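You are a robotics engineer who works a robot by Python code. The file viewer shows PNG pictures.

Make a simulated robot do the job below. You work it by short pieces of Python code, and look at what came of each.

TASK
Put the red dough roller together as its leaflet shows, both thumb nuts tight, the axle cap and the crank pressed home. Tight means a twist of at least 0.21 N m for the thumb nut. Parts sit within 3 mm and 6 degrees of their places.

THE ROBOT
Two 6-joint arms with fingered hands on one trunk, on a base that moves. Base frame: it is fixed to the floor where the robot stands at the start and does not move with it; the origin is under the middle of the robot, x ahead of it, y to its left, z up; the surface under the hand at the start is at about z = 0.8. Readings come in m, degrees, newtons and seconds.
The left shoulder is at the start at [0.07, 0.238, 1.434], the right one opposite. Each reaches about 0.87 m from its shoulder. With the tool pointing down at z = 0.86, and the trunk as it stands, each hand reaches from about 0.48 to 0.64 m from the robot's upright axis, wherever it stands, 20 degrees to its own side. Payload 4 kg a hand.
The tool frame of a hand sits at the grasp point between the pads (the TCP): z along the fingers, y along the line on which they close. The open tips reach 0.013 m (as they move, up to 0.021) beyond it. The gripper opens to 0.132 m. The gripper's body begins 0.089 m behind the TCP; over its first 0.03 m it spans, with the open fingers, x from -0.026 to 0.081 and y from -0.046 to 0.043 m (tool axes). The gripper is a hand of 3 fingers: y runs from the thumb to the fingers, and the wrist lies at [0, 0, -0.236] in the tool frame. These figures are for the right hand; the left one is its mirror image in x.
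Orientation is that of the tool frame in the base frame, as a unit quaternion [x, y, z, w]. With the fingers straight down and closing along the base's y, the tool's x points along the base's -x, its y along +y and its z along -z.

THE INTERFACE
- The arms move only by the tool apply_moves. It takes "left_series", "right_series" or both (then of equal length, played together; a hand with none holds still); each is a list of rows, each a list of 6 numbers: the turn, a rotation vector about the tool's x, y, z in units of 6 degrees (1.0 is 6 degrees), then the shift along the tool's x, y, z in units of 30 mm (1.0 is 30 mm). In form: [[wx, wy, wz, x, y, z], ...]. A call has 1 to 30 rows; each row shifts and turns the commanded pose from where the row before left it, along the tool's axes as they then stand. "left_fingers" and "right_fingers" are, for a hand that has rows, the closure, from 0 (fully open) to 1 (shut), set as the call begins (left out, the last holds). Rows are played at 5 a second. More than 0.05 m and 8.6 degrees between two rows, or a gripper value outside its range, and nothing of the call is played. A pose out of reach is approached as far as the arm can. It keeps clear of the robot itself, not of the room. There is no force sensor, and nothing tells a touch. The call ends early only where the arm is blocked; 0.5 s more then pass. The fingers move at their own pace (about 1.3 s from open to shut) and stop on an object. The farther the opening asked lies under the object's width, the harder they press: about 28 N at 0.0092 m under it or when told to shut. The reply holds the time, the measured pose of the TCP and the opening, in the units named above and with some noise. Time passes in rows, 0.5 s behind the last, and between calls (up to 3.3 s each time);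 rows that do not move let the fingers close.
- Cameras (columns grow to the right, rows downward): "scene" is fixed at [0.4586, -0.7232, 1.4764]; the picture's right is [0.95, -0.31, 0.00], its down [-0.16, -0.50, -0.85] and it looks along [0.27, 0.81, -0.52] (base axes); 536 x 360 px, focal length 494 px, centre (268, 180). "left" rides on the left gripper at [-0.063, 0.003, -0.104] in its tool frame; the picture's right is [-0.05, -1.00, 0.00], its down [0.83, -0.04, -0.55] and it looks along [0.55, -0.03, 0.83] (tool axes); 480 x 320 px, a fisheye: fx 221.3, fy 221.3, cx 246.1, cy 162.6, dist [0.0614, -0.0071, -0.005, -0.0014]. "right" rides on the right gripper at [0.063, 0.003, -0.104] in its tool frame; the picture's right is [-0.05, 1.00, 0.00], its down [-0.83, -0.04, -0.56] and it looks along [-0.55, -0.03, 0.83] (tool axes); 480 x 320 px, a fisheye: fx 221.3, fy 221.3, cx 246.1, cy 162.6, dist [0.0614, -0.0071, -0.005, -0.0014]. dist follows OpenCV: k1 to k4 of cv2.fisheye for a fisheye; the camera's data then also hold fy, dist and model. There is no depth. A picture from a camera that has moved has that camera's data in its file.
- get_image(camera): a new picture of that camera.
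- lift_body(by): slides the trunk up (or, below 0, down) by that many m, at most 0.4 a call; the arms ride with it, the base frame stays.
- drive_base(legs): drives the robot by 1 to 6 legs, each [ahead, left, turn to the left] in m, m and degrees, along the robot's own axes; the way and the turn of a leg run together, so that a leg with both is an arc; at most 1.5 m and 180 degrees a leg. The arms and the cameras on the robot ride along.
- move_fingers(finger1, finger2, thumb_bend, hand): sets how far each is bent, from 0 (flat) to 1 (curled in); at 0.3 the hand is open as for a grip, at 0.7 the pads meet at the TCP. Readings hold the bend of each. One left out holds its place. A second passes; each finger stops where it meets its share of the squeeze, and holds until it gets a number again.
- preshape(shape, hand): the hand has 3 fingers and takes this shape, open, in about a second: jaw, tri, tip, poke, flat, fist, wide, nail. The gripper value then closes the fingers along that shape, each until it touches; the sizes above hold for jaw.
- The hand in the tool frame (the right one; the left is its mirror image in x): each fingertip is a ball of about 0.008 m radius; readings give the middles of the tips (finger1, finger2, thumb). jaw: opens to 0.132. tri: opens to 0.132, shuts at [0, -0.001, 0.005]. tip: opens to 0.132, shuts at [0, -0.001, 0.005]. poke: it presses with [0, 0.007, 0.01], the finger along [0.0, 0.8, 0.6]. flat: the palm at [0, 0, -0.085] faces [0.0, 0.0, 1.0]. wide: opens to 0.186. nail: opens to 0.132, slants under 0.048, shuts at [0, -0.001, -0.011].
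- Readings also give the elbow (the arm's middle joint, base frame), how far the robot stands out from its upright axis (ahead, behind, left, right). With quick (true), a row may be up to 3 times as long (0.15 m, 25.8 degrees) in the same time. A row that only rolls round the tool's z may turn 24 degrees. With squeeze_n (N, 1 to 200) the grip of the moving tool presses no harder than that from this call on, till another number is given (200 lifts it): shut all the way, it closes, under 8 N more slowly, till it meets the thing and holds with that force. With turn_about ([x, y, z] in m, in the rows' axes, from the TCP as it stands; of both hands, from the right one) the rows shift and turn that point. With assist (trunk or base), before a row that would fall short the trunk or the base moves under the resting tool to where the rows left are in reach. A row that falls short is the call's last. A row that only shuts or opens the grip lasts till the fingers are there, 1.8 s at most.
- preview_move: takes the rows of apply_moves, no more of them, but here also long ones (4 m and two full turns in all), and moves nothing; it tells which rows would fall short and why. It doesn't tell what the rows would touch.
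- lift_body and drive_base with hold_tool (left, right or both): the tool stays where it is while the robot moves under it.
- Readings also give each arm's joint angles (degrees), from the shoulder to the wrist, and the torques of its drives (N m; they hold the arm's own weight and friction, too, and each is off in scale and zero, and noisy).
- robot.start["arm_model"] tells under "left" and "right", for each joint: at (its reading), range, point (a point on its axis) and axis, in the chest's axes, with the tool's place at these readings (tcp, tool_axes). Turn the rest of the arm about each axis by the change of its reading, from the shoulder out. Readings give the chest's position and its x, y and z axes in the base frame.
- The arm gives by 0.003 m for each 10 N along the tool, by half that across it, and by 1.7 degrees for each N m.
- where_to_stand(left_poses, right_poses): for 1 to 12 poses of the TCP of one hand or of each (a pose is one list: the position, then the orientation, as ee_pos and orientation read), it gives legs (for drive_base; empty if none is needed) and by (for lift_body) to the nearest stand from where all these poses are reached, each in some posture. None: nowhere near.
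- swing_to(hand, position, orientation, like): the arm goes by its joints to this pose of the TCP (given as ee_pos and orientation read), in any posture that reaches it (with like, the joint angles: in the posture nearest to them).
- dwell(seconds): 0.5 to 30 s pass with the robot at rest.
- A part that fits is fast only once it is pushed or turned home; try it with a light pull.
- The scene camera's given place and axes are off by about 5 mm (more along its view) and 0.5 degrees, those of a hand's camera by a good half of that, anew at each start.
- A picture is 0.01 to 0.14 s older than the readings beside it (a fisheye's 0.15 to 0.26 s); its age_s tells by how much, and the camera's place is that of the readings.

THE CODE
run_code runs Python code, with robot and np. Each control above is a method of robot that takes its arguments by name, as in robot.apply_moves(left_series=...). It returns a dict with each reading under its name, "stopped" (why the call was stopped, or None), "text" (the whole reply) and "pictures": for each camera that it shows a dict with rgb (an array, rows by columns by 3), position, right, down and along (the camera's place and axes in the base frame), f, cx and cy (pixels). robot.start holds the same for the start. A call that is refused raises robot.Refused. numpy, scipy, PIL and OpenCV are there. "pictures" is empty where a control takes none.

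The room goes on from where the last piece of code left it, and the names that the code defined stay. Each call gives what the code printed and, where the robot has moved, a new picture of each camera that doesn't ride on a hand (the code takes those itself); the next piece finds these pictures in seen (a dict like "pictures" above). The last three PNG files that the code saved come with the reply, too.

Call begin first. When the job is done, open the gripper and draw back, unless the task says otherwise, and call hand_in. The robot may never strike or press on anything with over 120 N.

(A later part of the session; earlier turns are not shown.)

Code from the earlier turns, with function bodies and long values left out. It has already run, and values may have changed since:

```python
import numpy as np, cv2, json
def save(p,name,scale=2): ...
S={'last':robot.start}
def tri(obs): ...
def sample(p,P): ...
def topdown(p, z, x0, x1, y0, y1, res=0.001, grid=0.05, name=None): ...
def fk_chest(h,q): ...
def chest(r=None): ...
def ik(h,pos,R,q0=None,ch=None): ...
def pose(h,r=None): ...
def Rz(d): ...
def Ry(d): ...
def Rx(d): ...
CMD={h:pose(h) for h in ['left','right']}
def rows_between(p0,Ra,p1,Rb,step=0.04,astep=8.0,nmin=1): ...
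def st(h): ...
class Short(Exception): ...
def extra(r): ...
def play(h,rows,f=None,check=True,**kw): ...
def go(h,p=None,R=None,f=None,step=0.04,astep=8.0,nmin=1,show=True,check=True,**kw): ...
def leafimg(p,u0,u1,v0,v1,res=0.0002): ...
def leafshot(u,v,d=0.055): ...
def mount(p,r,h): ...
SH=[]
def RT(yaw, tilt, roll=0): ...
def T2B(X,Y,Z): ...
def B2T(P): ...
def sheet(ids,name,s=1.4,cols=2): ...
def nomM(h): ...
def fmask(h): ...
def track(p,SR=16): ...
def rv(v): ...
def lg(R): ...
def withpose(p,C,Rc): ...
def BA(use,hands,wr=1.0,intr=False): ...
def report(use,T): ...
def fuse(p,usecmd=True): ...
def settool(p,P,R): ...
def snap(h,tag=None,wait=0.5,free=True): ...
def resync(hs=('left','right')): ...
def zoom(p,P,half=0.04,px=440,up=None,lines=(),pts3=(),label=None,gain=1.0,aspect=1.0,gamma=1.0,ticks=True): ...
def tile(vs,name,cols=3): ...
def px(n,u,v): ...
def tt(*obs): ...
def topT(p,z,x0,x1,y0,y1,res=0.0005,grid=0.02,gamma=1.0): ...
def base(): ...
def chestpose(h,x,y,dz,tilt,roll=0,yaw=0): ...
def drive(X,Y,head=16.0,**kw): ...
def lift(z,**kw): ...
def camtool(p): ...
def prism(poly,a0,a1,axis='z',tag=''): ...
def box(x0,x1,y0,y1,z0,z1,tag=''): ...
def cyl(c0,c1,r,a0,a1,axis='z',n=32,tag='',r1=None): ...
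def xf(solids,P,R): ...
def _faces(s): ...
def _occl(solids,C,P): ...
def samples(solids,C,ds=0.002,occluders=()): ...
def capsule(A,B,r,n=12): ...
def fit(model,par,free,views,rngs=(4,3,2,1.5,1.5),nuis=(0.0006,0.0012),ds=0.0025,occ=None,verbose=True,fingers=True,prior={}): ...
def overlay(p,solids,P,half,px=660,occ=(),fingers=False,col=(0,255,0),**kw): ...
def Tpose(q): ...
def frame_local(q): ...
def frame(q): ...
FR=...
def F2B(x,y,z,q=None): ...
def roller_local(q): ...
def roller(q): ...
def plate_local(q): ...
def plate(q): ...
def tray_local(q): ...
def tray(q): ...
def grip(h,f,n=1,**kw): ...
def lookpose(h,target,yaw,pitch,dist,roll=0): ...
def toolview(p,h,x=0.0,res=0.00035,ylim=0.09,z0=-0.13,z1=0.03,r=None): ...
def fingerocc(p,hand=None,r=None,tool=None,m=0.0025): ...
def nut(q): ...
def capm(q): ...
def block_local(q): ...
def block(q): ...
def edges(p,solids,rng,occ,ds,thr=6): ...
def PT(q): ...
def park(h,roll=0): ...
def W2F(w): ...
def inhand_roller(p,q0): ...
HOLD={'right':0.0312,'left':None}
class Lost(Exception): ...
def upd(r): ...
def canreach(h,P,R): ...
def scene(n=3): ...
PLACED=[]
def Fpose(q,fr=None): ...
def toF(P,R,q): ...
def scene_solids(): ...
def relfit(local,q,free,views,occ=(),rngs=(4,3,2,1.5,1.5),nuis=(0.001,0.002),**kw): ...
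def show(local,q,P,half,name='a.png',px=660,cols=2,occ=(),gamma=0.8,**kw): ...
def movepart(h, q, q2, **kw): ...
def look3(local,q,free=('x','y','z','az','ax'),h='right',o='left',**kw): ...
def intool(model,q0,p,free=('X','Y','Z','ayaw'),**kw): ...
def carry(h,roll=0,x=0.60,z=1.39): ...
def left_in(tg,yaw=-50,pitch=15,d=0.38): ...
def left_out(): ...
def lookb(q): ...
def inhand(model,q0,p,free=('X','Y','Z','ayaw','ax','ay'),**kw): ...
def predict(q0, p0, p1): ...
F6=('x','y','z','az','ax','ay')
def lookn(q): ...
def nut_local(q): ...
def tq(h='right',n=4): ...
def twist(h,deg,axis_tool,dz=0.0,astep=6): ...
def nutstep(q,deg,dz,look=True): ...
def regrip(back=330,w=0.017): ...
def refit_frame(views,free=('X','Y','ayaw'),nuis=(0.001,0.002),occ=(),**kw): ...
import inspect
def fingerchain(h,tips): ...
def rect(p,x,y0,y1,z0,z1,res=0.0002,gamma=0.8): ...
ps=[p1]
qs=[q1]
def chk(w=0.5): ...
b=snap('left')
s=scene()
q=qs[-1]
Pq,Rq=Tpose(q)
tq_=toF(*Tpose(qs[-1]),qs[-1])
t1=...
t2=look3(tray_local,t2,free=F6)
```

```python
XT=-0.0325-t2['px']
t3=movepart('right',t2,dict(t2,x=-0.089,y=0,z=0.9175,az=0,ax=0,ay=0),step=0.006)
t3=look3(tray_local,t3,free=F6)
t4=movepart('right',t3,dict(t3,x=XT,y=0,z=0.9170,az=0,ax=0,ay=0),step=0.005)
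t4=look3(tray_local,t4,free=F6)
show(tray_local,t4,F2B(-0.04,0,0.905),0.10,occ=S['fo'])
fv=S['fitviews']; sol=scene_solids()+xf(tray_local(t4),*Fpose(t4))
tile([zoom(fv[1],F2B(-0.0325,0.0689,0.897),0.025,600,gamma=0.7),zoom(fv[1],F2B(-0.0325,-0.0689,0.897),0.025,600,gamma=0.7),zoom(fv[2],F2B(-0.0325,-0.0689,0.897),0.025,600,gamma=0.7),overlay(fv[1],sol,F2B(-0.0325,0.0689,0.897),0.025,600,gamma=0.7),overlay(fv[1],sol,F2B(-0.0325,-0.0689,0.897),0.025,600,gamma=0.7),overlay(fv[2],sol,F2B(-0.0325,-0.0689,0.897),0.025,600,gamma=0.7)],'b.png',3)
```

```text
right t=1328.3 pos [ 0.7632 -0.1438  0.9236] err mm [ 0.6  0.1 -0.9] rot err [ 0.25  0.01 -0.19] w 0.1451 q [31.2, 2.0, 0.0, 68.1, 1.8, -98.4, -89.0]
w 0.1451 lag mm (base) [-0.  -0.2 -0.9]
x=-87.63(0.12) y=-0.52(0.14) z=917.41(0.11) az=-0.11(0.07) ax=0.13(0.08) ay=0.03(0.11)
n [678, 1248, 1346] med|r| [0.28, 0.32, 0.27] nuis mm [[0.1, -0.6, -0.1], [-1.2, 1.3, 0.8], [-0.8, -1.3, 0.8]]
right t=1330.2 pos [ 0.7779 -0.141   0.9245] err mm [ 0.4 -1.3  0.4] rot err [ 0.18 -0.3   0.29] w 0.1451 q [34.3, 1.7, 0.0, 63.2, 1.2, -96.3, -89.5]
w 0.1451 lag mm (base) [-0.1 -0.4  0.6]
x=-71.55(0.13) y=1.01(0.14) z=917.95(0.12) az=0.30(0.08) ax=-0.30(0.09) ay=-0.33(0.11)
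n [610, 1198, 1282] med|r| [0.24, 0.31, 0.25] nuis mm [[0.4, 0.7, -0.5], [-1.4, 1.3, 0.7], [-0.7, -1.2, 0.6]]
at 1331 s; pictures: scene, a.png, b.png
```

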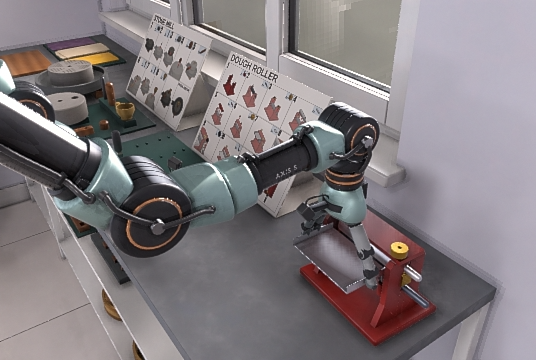

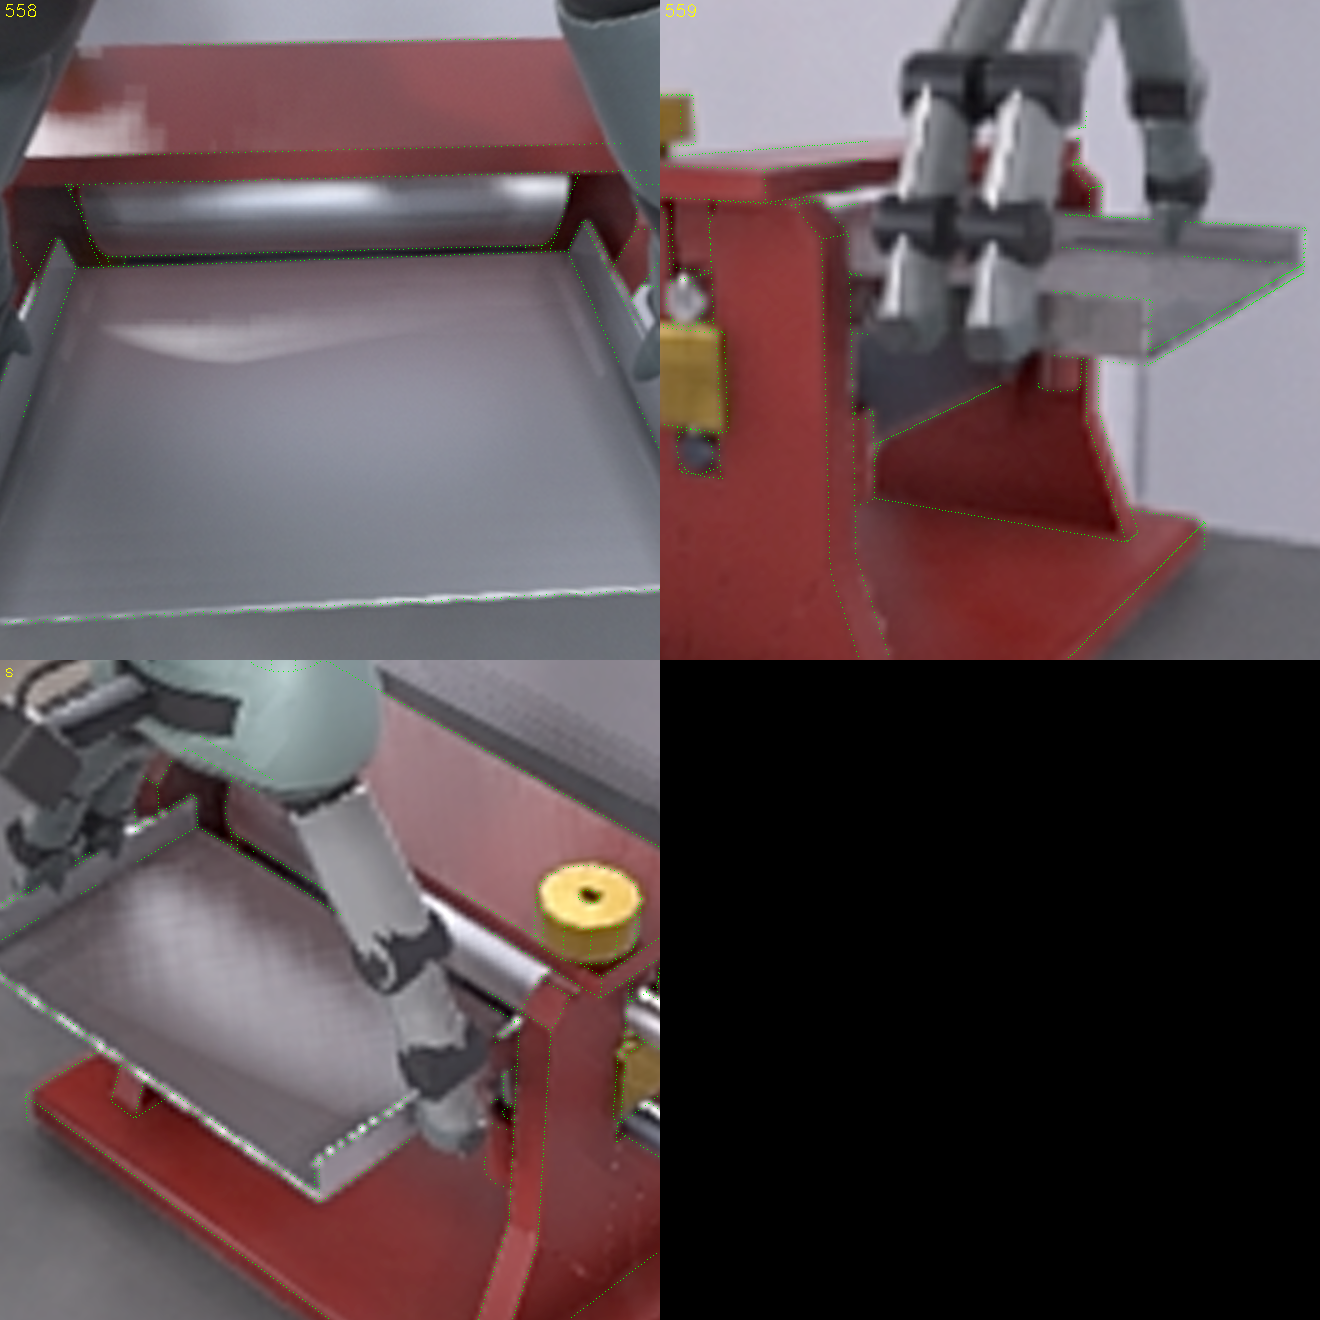

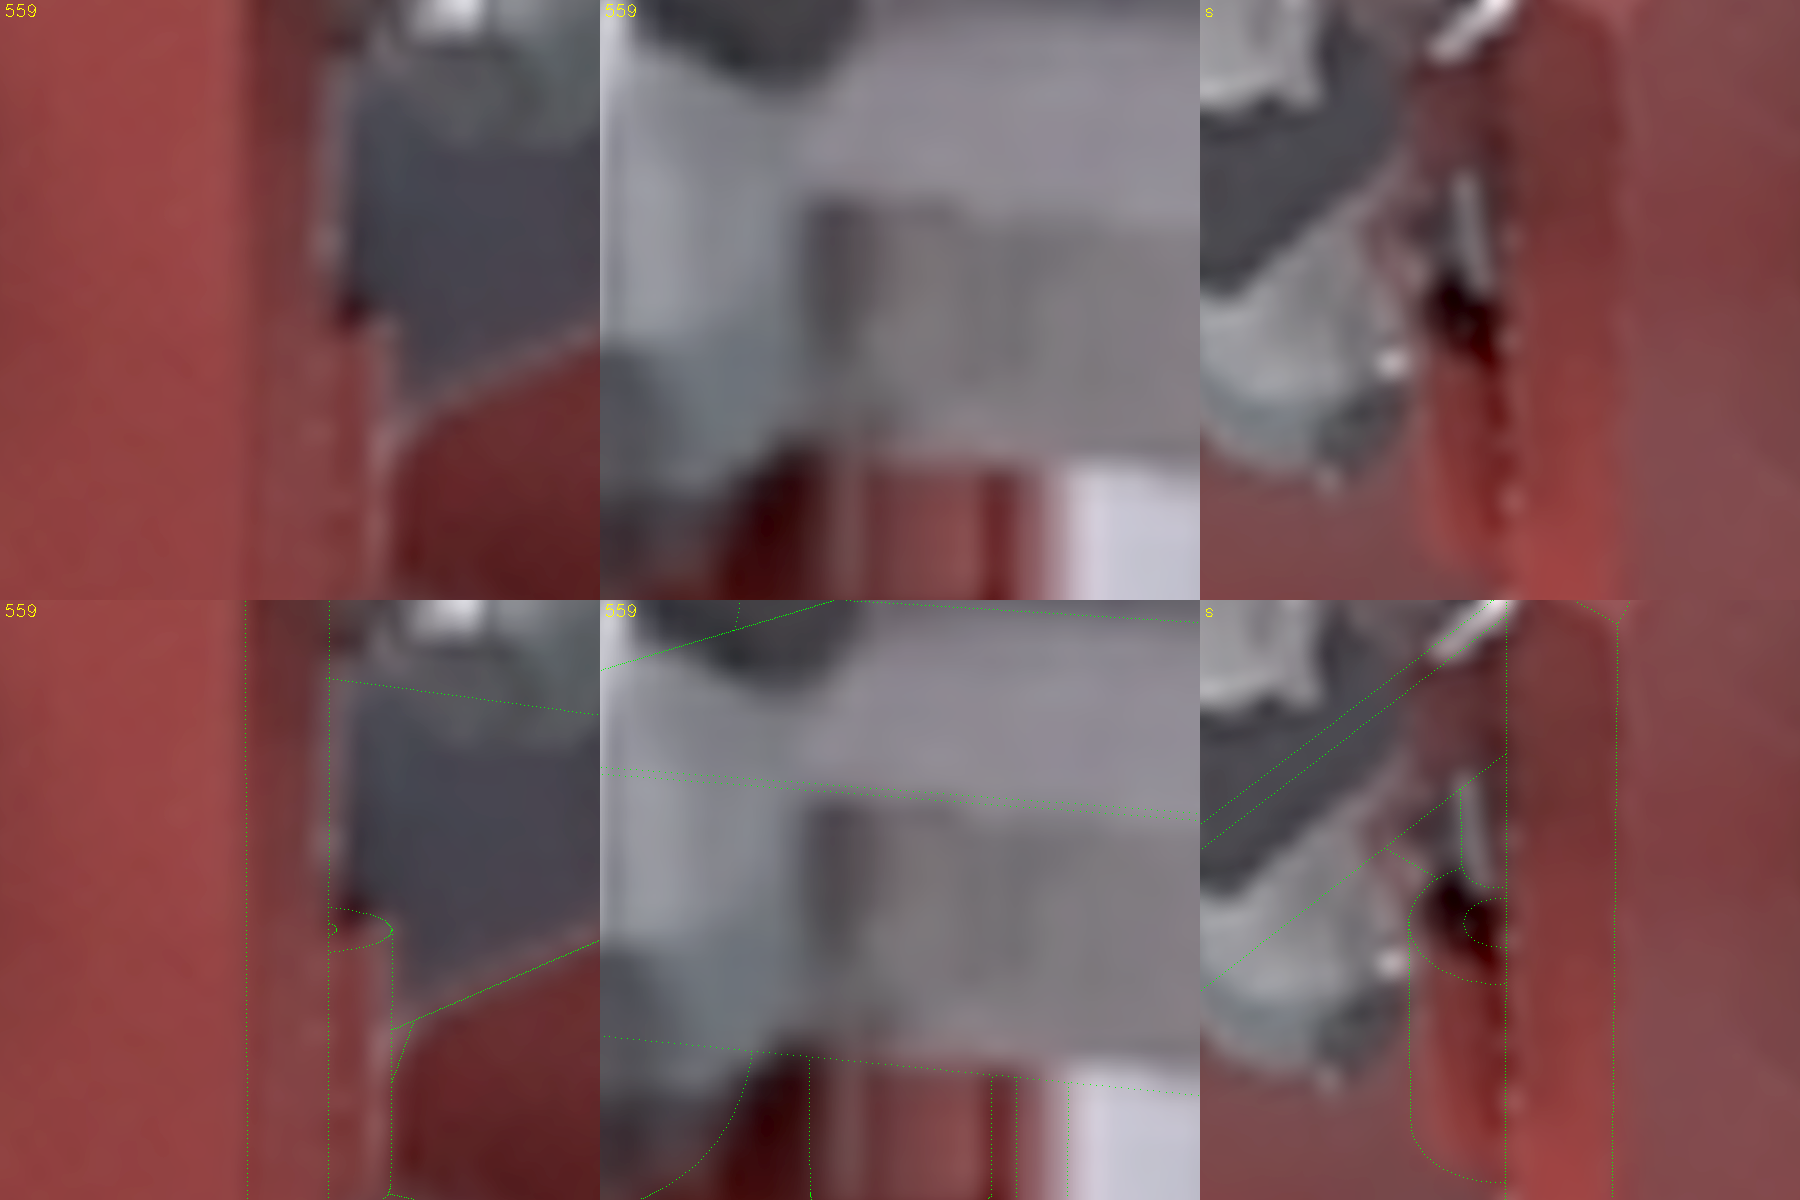

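```python
t=t4
for z in (0.9145,0.9105,0.906):
    tgt=dict(t,x=XT,y=0,z=z,az=0,ax=0,ay=0)
    tgt={k:(t[k]+0.8*(tgt[k]-t[k]) if k in('x','y','az','ax','ay') else tgt[k]) for k in tgt}
    t=movepart('right',t,tgt,step=0.002,show=False)
    t=look3(tray_local,t,free=F6)
    if abs(np.degrees(t['ay']))>1.5 or t['z']>z+0.002: print('STOP'); break
show(tray_local,t,F2B(-0.04,0,0.905),0.10,occ=S['fo'])
```

```text
w 0.1451 lag mm (base) [-0.6 -1.1 -0. ]
x=-72.51(0.13) y=-1.13(0.15) z=914.74(0.12) az=-0.12(0.08) ax=0.17(0.09) ay=0.00(0.12)
n [584, 1205, 1284] med|r| [0.25, 0.31, 0.25] nuis mm [[0.6, -0.1, 0.2], [-1.4, 1.5, 0.7], [-0.7, -1.2, 0.7]]
w 0.1451 lag mm (base) [-0.2 -0.4  0.1]
x=-71.37(0.13) y=0.54(0.15) z=909.70(0.12) az=-0.08(0.08) ax=0.06(0.10) ay=-1.54(0.12)
n [594, 1150, 1278] med|r| [0.27, 0.35, 0.28] nuis mm [[0.4, 0.2, -0.5], [-1.1, 1.6, 0.3], [-0.7, -1.1, 0.7]]
STOP
at 1334 s; pictures: scene, a.png
```

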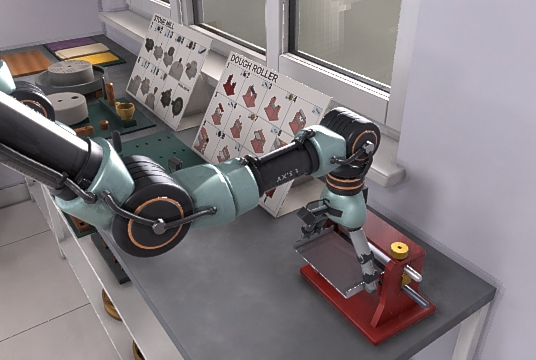

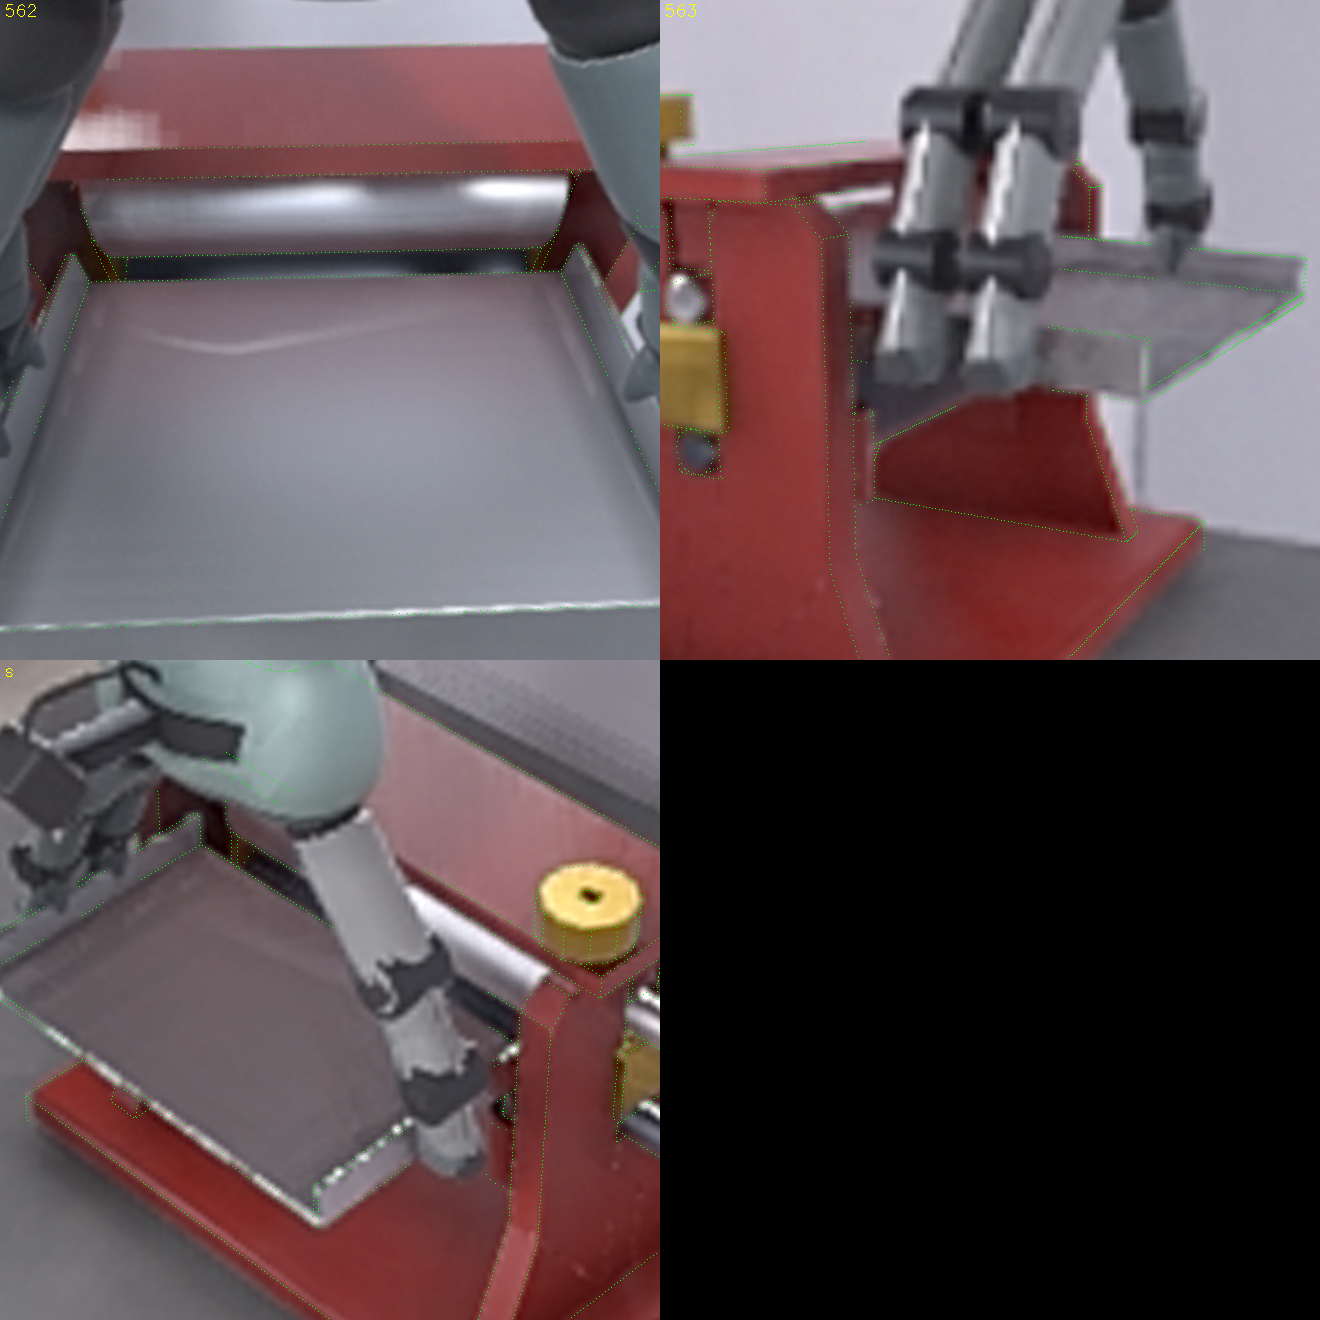

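```python
def nudge(h,dx=0,dy=0,dz=0,az=0,ax=0,ay=0,about=None,step=0.002):
    Pf,Rf=Tpose(FR); Pc,Rc=CMD[h]; D=Rf@rv(np.radians([ax,ay,az]))@Rf.T; C=Pc if about is None else about
    go(h,C+D@(Pc-C)+Rf@np.array([dx,dy,dz])/1000,D@Rc,step=step,show=False)
def pegs(t):
    P,R=Fpose(t); Pf,Rf=Tpose(FR)
    for g in (1,-1):
        d=Rf.T@(P+R@np.array([t['px'],g*t['py'],-t['pl']])-Pf); print('  peg off mm',np.round([(d[0]+0.0325)*1000,(d[1]-g*0.0689)*1000,(d[2]+FR['Z']-0.8945)*1000],1),end='')
    print()
pegs(t)
nudge('right',dx=-1.1,dy=-0.4); t=look3(tray_local,dict(t,x=t['x']-0.001),free=F6); pegs(t)
```

```text
peg off mm [ 1.3  0.4 -2.5]  peg off mm [ 1.1  0.6 -2.6]
w 0.1451 lag mm (base) [-1.8 -0.2 -0.7]
x=-72.76(0.13) y=0.17(0.14) z=910.21(0.12) az=-0.03(0.08) ax=0.06(0.10) ay=-3.54(0.12)
n [595, 1181, 1287] med|r| [0.23, 0.34, 0.28] nuis mm [[1.1, -0.2, 0.6], [-1.1, 1.7, 0.2], [-0.7, -1.2, 0.8]]
  peg off mm [ 0.5  0.1 -0.6]  peg off mm [ 0.4  0.2 -0.7]
at 1335 s; pictures: scene
```

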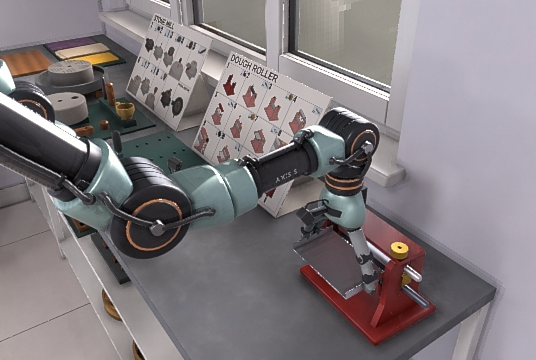

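```python
nudge('right',dz=3.0,dx=0.8); t=look3(tray_local,dict(t,z=t['z']+0.003,x=t['x']+0.0008),free=F6); pegs(t)
XT2=XT+0.0016
t=movepart('right',t,dict(t,x=XT2,y=0,z=0.9145,az=0,ax=0,ay=0),step=0.002,astep=1.0,show=False); t=look3(tray_local,t,free=F6); pegs(t)
show(tray_local,t,F2B(-0.04,0,0.905),0.10,occ=S['fo'])
```

```text
w 0.1451 lag mm (base) [-1.7  1.1  0.3]
x=-72.86(0.13) y=1.15(0.15) z=913.31(0.12) az=-0.19(0.08) ax=-0.11(0.09) ay=-1.62(0.12)
n [585, 1176, 1308] med|r| [0.27, 0.33, 0.27] nuis mm [[0.6, -0.5, -0.2], [-1.3, 1.6, 0.3], [-0.7, -1.2, 0.7]]
  peg off mm [-0.   0.9  1. ]  peg off mm [-0.5  1.   1.2]
w 0.1451 lag mm (base) [-2.   0.2  1.4]
x=-71.03(0.12) y=-0.66(0.15) z=914.37(0.12) az=0.18(0.08) ax=0.20(0.09) ay=1.05(0.12)
n [616, 1225, 1281] med|r| [0.29, 0.3, 0.27] nuis mm [[0.8, -0.3, -1.2], [-1.2, 1.7, 0.3], [-0.6, -1.1, 0.7]]
  peg off mm [ 0.5 -0.5  0.5]  peg off mm [ 0.9 -0.4  0.1]
at 1338 s; pictures: scene, a.png
```

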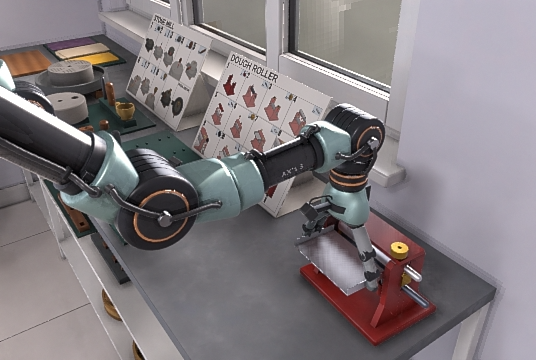

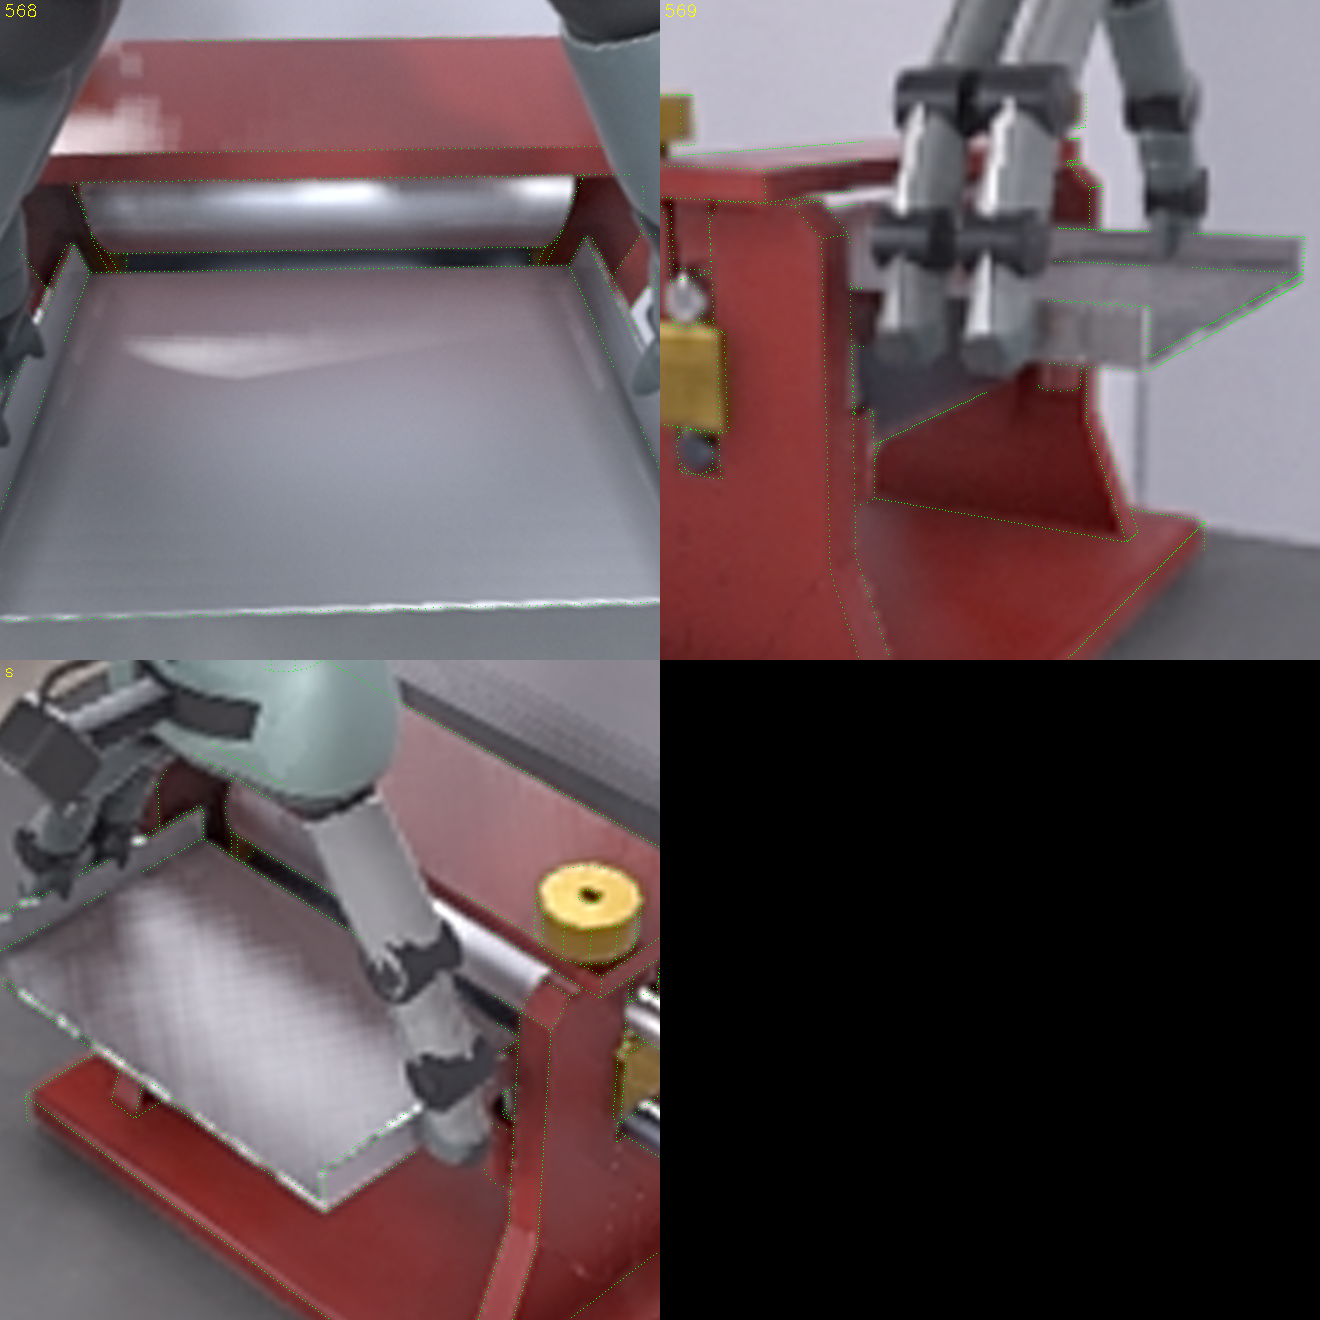

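```python
def stepto(t,z,x,g=0.6,ga=0.7):
    tgt=dict(t,x=x,y=0,z=z,az=0,ax=0,ay=0)
    for k in('x','y'): tgt[k]=t[k]+g*(tgt[k]-t[k])
    for k in('az','ax','ay'): tgt[k]=t[k]+ga*(tgt[k]-t[k])
    t=movepart('right',t,tgt,step=0.002,astep=1.0,show=False); t=look3(tray_local,t,free=F6); pegs(t); return t
for z in (0.9125,0.910,0.9075):
    t=stepto(t,z,XT2)
    if np.degrees(t['ay'])<-1.3: print('STOP'); break
```

```text
w 0.1451 lag mm (base) [-1.4 -0.3  0.1]
x=-69.94(0.13) y=-0.66(0.15) z=912.80(0.12) az=0.10(0.08) ax=-0.30(0.10) ay=0.54(0.12)
n [588, 1219, 1286] med|r| [0.29, 0.32, 0.26] nuis mm [[0.9, -0.1, 0.3], [-1.1, 1.6, 0.3], [-0.6, -1.0, 0.8]]
  peg off mm [ 1.9 -0.8 -1.3]  peg off mm [ 2.1 -0.6 -0.6]
w 0.1451 lag mm (base) [-0.9  0.   1.6]
x=-70.37(0.13) y=0.06(0.14) z=909.82(0.12) az=-0.01(0.08) ax=-0.19(0.10) ay=0.06(0.12)
n [598, 1184, 1279] med|r| [0.26, 0.35, 0.27] nuis mm [[0.3, -0.2, -1.3], [-1.1, 1.7, 0.4], [-0.8, -1.3, 0.6]]
  peg off mm [ 1.7 -0.1 -3.8]  peg off mm [ 1.7  0.1 -3.3]
w 0.1451 lag mm (base) [-1.5 -0.1 -0.9]
x=-70.50(0.14) y=0.08(0.15) z=906.28(0.12) az=0.04(0.08) ax=-0.10(0.10) ay=0.31(0.12)
n [580, 1158, 1293] med|r| [0.28, 0.33, 0.27] nuis mm [[0.9, 0.0, 0.0], [-1.1, 1.8, 0.3], [-0.7, -1.0, 0.6]]
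  peg off mm [ 1.4  0.  -7.4]  peg off mm [ 1.5  0.1 -7.1]
at 1341 s; pictures: scene
```

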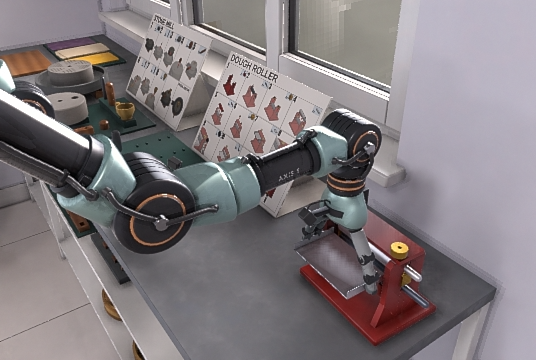

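```python
for z in (0.903,0.900,0.897,0.8945,0.8925):
    t=stepto(t,z,XT2,g=0.4,ga=0.5)
    if np.degrees(t['ay'])<-1.3 or t['z']>z+0.0018: print('STOP'); break
show(tray_local,t,F2B(-0.04,0,0.895),0.10,occ=S['fo'])
```

```text
w 0.145 lag mm (base) [-1.2 -0.6 -0.3]
x=-70.87(0.14) y=0.38(0.15) z=903.47(0.12) az=-0.07(0.08) ax=0.31(0.10) ay=-0.17(0.12)
n [569, 1143, 1275] med|r| [0.28, 0.32, 0.27] nuis mm [[0.1, 0.6, -0.0], [-1.2, 1.7, 0.4], [-0.6, -1.2, 0.8]]
  peg off mm [ 1.4  0.4 -9.4]  peg off mm [  1.2   0.5 -10.1]
w 0.145 lag mm (base) [-1.5  1.6 -0. ]
x=-70.43(0.14) y=0.60(0.15) z=900.03(0.12) az=-0.07(0.08) ax=0.14(0.10) ay=0.51(0.13)
n [576, 1100, 1280] med|r| [0.37, 0.34, 0.28] nuis mm [[0.7, -0.7, -0.2], [-1.2, 1.7, 0.2], [-0.6, -1.2, 0.9]]
  peg off mm [  1.6   0.5 -13.5]  peg off mm [  1.4   0.7 -13.8]
w 0.1444 lag mm (base) [-1.4  0.4 -1. ]
x=-70.40(0.15) y=-0.54(0.15) z=897.19(0.12) az=-0.05(0.08) ax=-0.17(0.10) ay=-0.14(0.12)
n [557, 1127, 1279] med|r| [0.37, 0.35, 0.27] nuis mm [[0.6, -0.6, 1.0], [-1.3, 1.8, 0.5], [-0.5, -0.9, 0.8]]
  peg off mm [  1.8  -0.7 -16.3]  peg off mm [  1.7  -0.6 -15.8]
w 0.1448 lag mm (base) [-2.  -0.   0.1]
x=-70.37(0.15) y=0.18(0.15) z=894.57(0.12) az=-0.11(0.08) ax=0.13(0.10) ay=-0.91(0.13)
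n [522, 1099, 1271] med|r| [0.39, 0.33, 0.28] nuis mm [[1.1, 0.1, -0.1], [-1.0, 1.8, 1.2], [-0.7, -1.3, 0.9]]
  peg off mm [  2.1   0.1 -18. ]  peg off mm [  1.9   0.2 -18.3]
w 0.145 lag mm (base) [-2.1 -0.   2.4]
x=-70.38(0.15) y=0.12(0.16) z=894.59(0.12) az=-0.03(0.08) ax=0.13(0.10) ay=-0.81(0.13)
n [520, 1125, 1270] med|r| [0.36, 0.34, 0.28] nuis mm [[1.3, 0.2, -0.5], [-1.1, 1.2, 0.7], [-0.8, -1.3, 1.0]]
  peg off mm [  2.    0.1 -18. ]  peg off mm [  1.9   0.2 -18.3]
STOP
at 1348 s; pictures: scene, a.png
```

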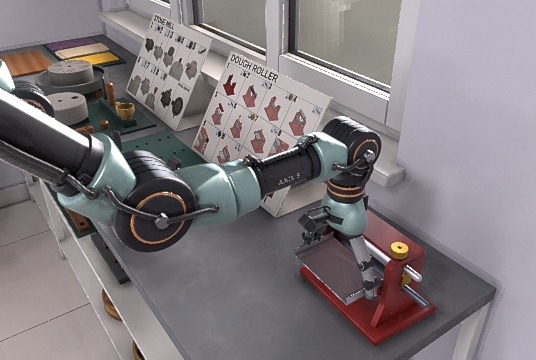

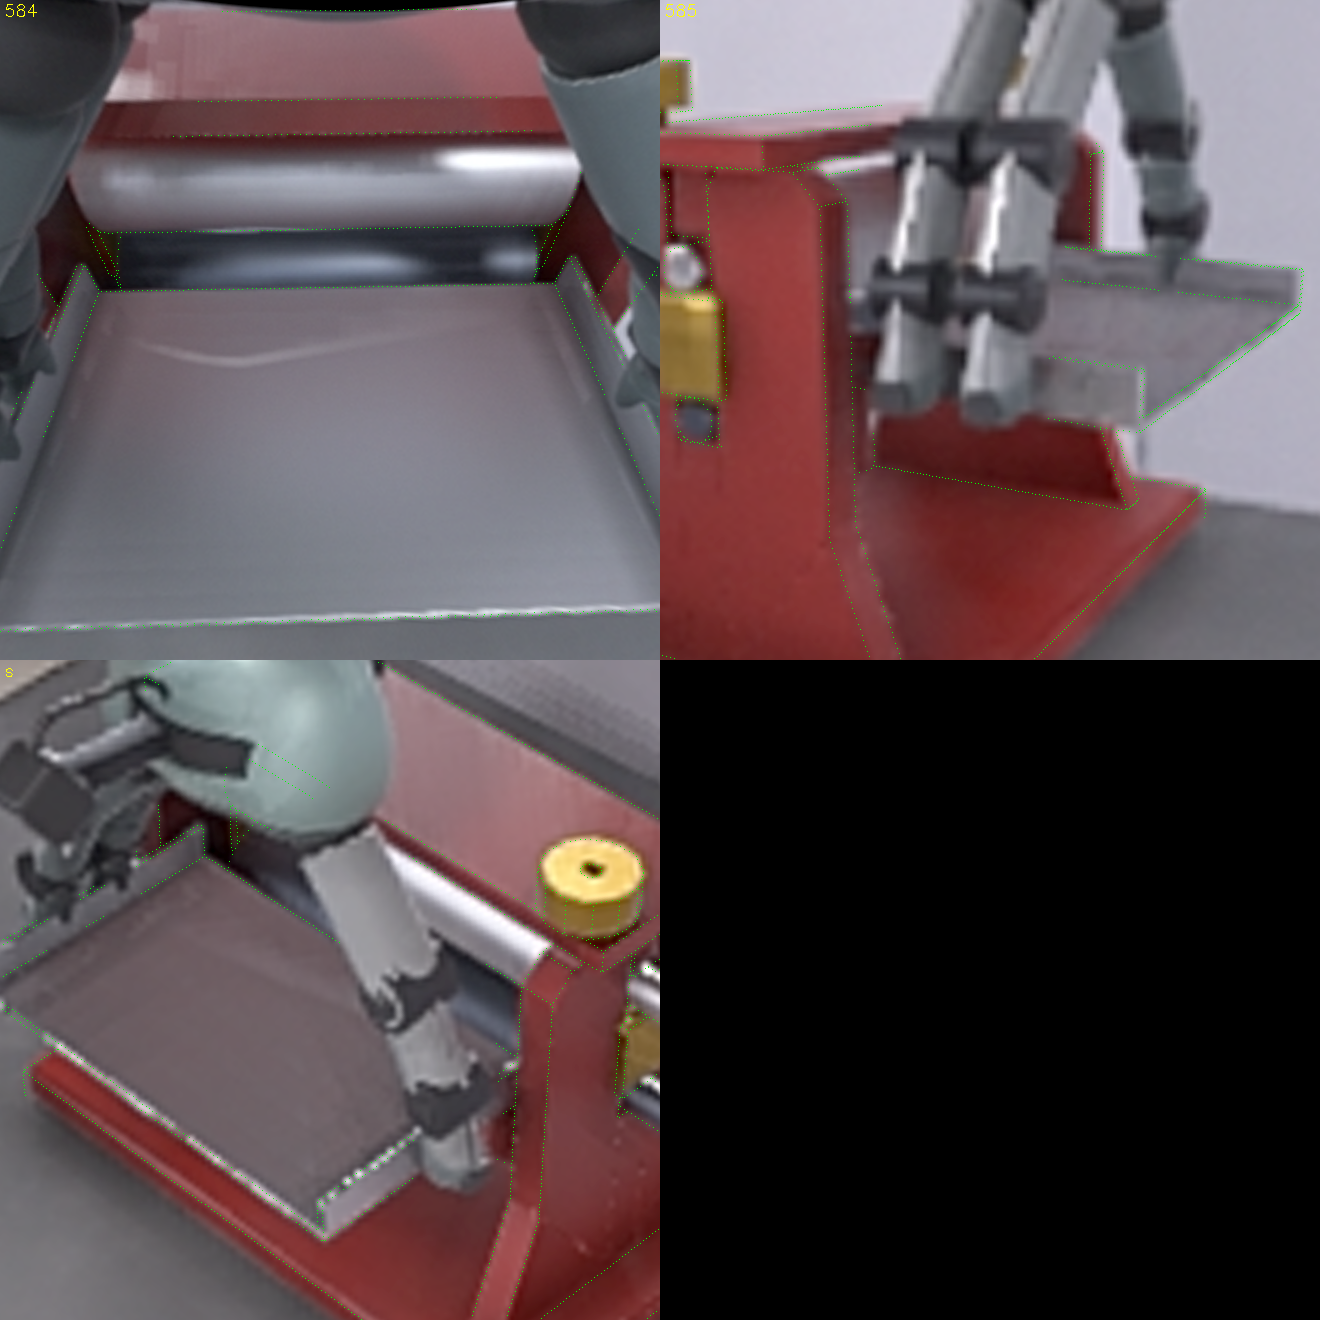

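```python
nudge('right',dz=1.5); HOLD['right']=None
grip('right',0.08,4); resync(['right'])
t=look3(tray_local,t,free=F6); pegs(t)
nudge('right',dx=-25,dz=35,step=0.01)
t=look3(tray_local,t,free=F6); pegs(t)
show(tray_local,t,F2B(-0.04,0,0.895),0.10,occ=S['fo'])
fv=S['fitviews']
tile([zoom(fv[1],F2B(-0.0325,0.0689,0.895),0.03,600,gamma=0.7),zoom(fv[2],F2B(-0.0325,-0.0689,0.895),0.03,600,gamma=0.7)],'b.png',2)
print(type(PLACED),PLACED if not isinstance(PLACED,dict) else PLACED.keys()); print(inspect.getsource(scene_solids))
```

```text
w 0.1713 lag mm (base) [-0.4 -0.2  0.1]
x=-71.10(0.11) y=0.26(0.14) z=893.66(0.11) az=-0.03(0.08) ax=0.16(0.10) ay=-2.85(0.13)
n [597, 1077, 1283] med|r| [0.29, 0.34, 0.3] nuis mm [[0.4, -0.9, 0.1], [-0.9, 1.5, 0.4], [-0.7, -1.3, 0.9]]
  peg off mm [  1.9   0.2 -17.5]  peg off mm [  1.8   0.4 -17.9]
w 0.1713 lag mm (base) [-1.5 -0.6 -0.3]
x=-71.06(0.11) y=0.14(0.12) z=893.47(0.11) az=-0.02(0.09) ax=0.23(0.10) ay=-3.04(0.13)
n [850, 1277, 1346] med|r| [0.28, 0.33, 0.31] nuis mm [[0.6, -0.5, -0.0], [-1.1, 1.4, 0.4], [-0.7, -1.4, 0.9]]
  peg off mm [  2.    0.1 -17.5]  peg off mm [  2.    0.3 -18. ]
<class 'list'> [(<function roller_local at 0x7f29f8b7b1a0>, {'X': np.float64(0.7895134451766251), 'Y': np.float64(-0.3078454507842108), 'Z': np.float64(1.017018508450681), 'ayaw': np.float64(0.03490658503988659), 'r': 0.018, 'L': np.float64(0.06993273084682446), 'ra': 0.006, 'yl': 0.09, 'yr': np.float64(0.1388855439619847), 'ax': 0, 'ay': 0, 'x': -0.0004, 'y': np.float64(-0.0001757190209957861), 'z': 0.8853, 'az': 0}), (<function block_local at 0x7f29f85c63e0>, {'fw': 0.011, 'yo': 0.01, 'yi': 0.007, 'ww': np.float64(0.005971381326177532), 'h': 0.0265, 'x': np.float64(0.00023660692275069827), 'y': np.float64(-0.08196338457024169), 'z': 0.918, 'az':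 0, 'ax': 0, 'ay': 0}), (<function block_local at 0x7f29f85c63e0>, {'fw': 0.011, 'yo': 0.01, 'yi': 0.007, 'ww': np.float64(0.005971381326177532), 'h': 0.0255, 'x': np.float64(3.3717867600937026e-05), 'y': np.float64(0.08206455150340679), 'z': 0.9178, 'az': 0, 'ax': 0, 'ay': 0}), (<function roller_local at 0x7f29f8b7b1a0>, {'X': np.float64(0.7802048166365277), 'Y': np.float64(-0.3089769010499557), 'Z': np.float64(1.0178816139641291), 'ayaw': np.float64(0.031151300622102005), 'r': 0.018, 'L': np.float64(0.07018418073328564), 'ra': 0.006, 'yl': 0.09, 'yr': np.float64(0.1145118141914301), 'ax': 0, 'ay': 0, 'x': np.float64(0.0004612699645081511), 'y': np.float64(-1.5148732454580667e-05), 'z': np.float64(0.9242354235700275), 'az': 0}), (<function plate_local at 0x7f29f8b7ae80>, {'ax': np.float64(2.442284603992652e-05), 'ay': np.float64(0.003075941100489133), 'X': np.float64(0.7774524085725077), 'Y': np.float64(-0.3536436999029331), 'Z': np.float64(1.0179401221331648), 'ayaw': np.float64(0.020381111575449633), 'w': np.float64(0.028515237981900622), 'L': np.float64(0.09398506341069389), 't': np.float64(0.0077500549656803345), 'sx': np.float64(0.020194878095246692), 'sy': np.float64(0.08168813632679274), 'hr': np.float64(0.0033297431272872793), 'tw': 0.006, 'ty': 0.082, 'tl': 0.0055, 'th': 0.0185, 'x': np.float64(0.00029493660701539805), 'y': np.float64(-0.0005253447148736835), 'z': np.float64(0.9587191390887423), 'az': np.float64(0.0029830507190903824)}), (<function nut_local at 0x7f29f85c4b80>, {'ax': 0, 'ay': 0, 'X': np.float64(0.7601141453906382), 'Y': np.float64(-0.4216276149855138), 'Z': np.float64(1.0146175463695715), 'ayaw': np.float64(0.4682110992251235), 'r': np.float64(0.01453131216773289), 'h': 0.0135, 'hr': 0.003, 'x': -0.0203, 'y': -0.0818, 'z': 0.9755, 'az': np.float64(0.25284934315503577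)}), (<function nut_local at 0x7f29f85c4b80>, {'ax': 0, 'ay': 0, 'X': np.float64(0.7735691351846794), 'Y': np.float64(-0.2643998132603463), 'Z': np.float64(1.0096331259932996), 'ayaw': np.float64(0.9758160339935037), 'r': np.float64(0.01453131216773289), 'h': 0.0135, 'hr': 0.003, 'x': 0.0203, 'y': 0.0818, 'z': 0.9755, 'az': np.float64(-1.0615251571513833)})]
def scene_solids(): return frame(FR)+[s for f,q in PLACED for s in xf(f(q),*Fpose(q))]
at 1353 s; pictures: scene, a.png, b.png
```

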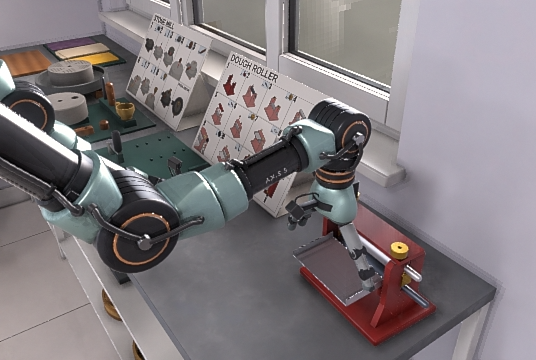

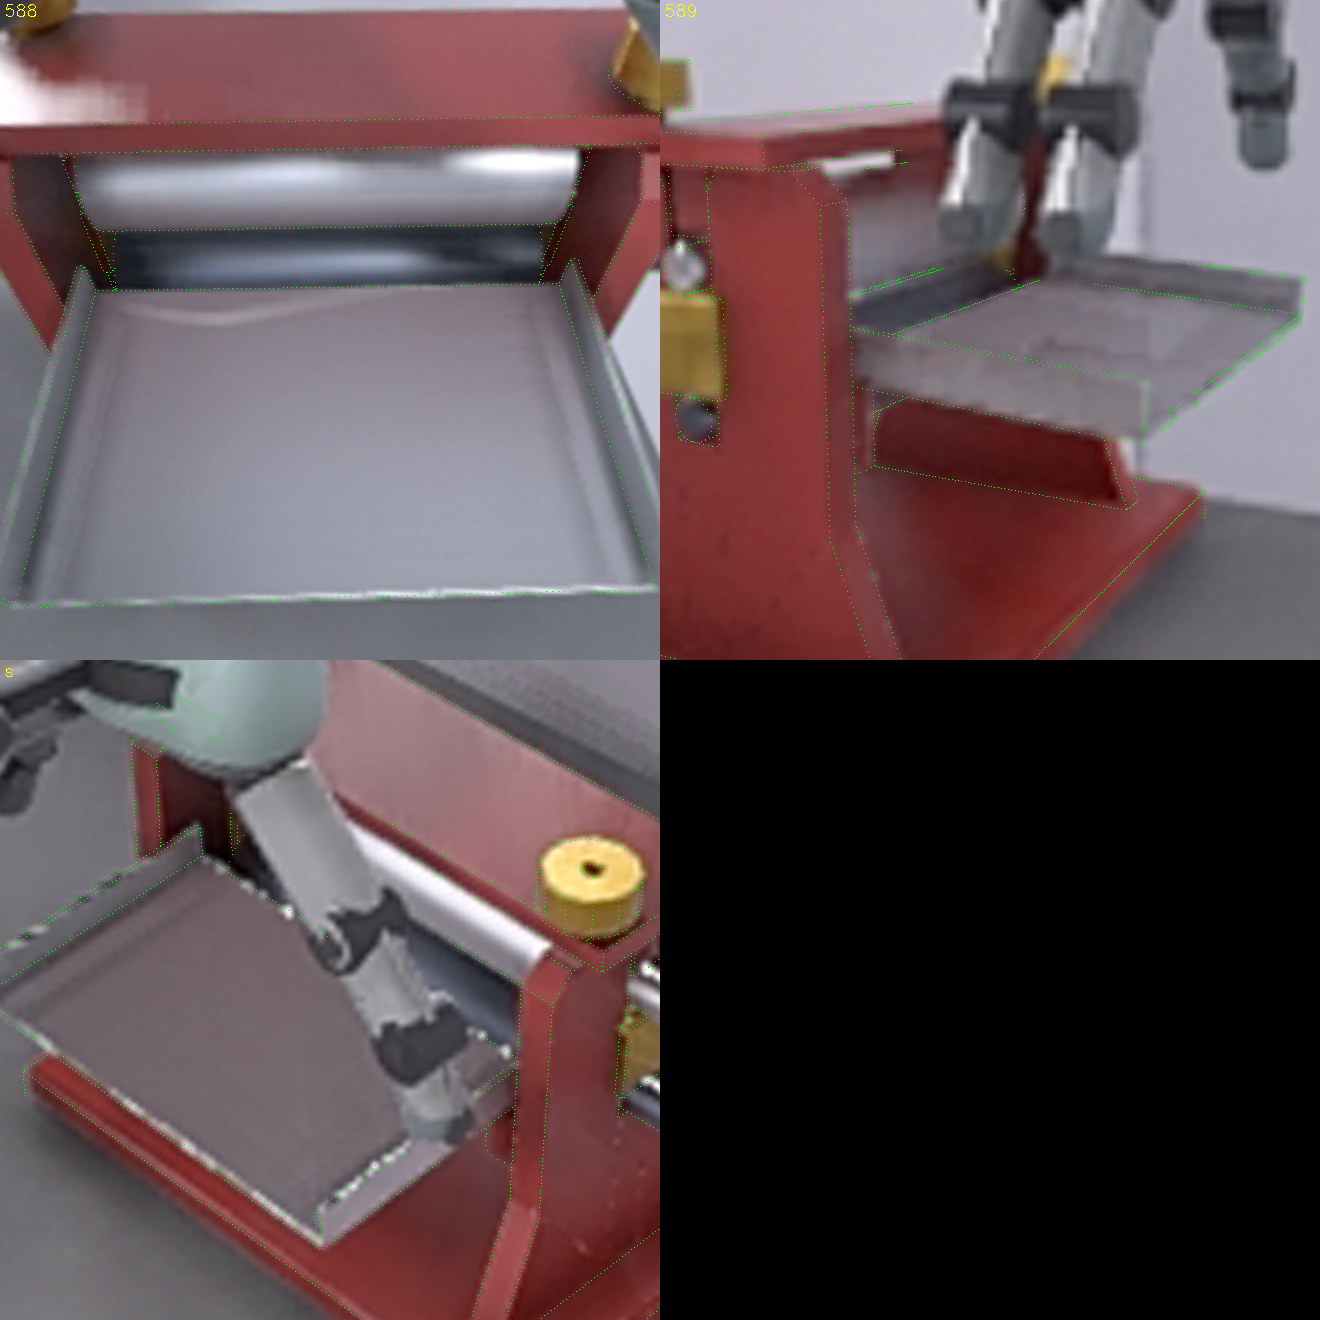

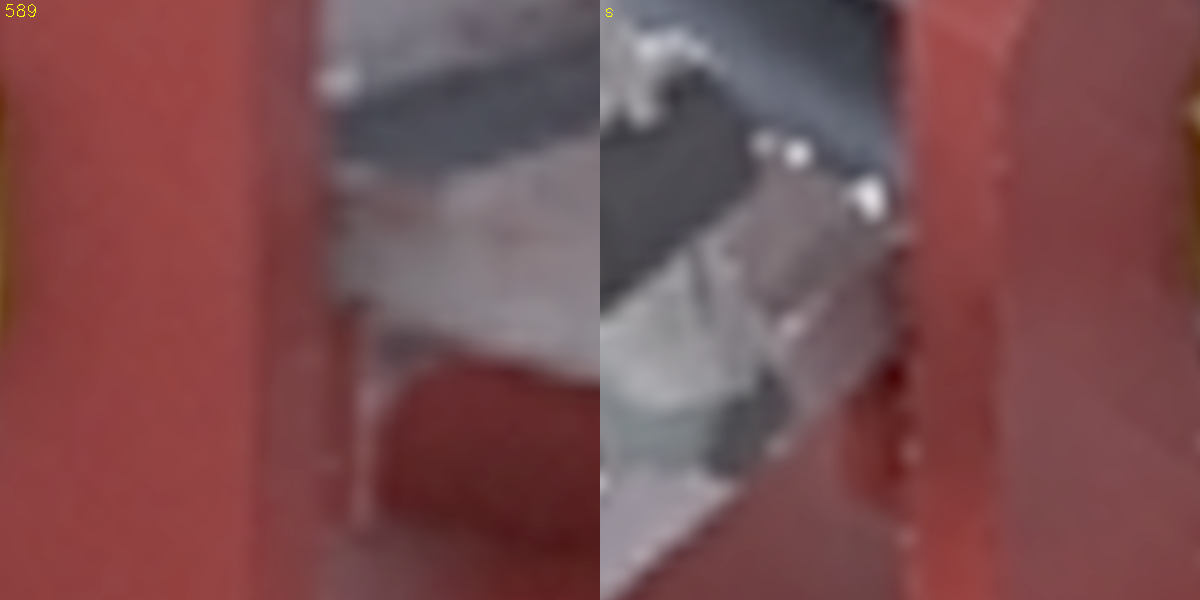

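```python
PLACED.append((tray_local,t)); TRAYF=t
nudge('right',dx=-25,dz=25,step=0.02)
upd(robot.preshape(shape='jaw',hand='right')); resync(['right'])
vs=[]
for tg,yaw,pitch,d in ((F2B(0,-0.07,0.905),14,20,0.20),(F2B(0,0.07,0.905),14,20,0.20)):
    P,R=lookpose('right',tg,yaw,pitch,d,180); print(np.round(B2T(P),3),np.round(B2T(P-R[:,2]*0.236),3),canreach('right',P,R))
sol=scene_solids(); p=SH[588]; p2=SH[554]
tile([zoom(p,F2B(-0.01,0.072,0.908),0.025,600,gamma=0.6),zoom(p,F2B(-0.01,-0.072,0.908),0.025,600,gamma=0.6),zoom(SH[589],F2B(-0.01,-0.072,0.908),0.03,600,gamma=0.6),
zoom(p2,F2B(-0.01,0.072,0.908),0.025,600,gamma=0.6),zoom(p2,F2B(-0.01,-0.072,0.908),0.025,600,gamma=0.6),zoom(SH[551],F2B(-0.01,-0.072,0.908),0.03,600,gamma=0.6)],'a.png',3)
```

```text
[ 0.709 -0.406  0.925] [ 0.57  -0.404  1.116] every row is in reach
[ 0.712 -0.266  0.925] [ 0.573 -0.264  1.116] every row is in reach
at 1354 s; pictures: scene, a.png
```

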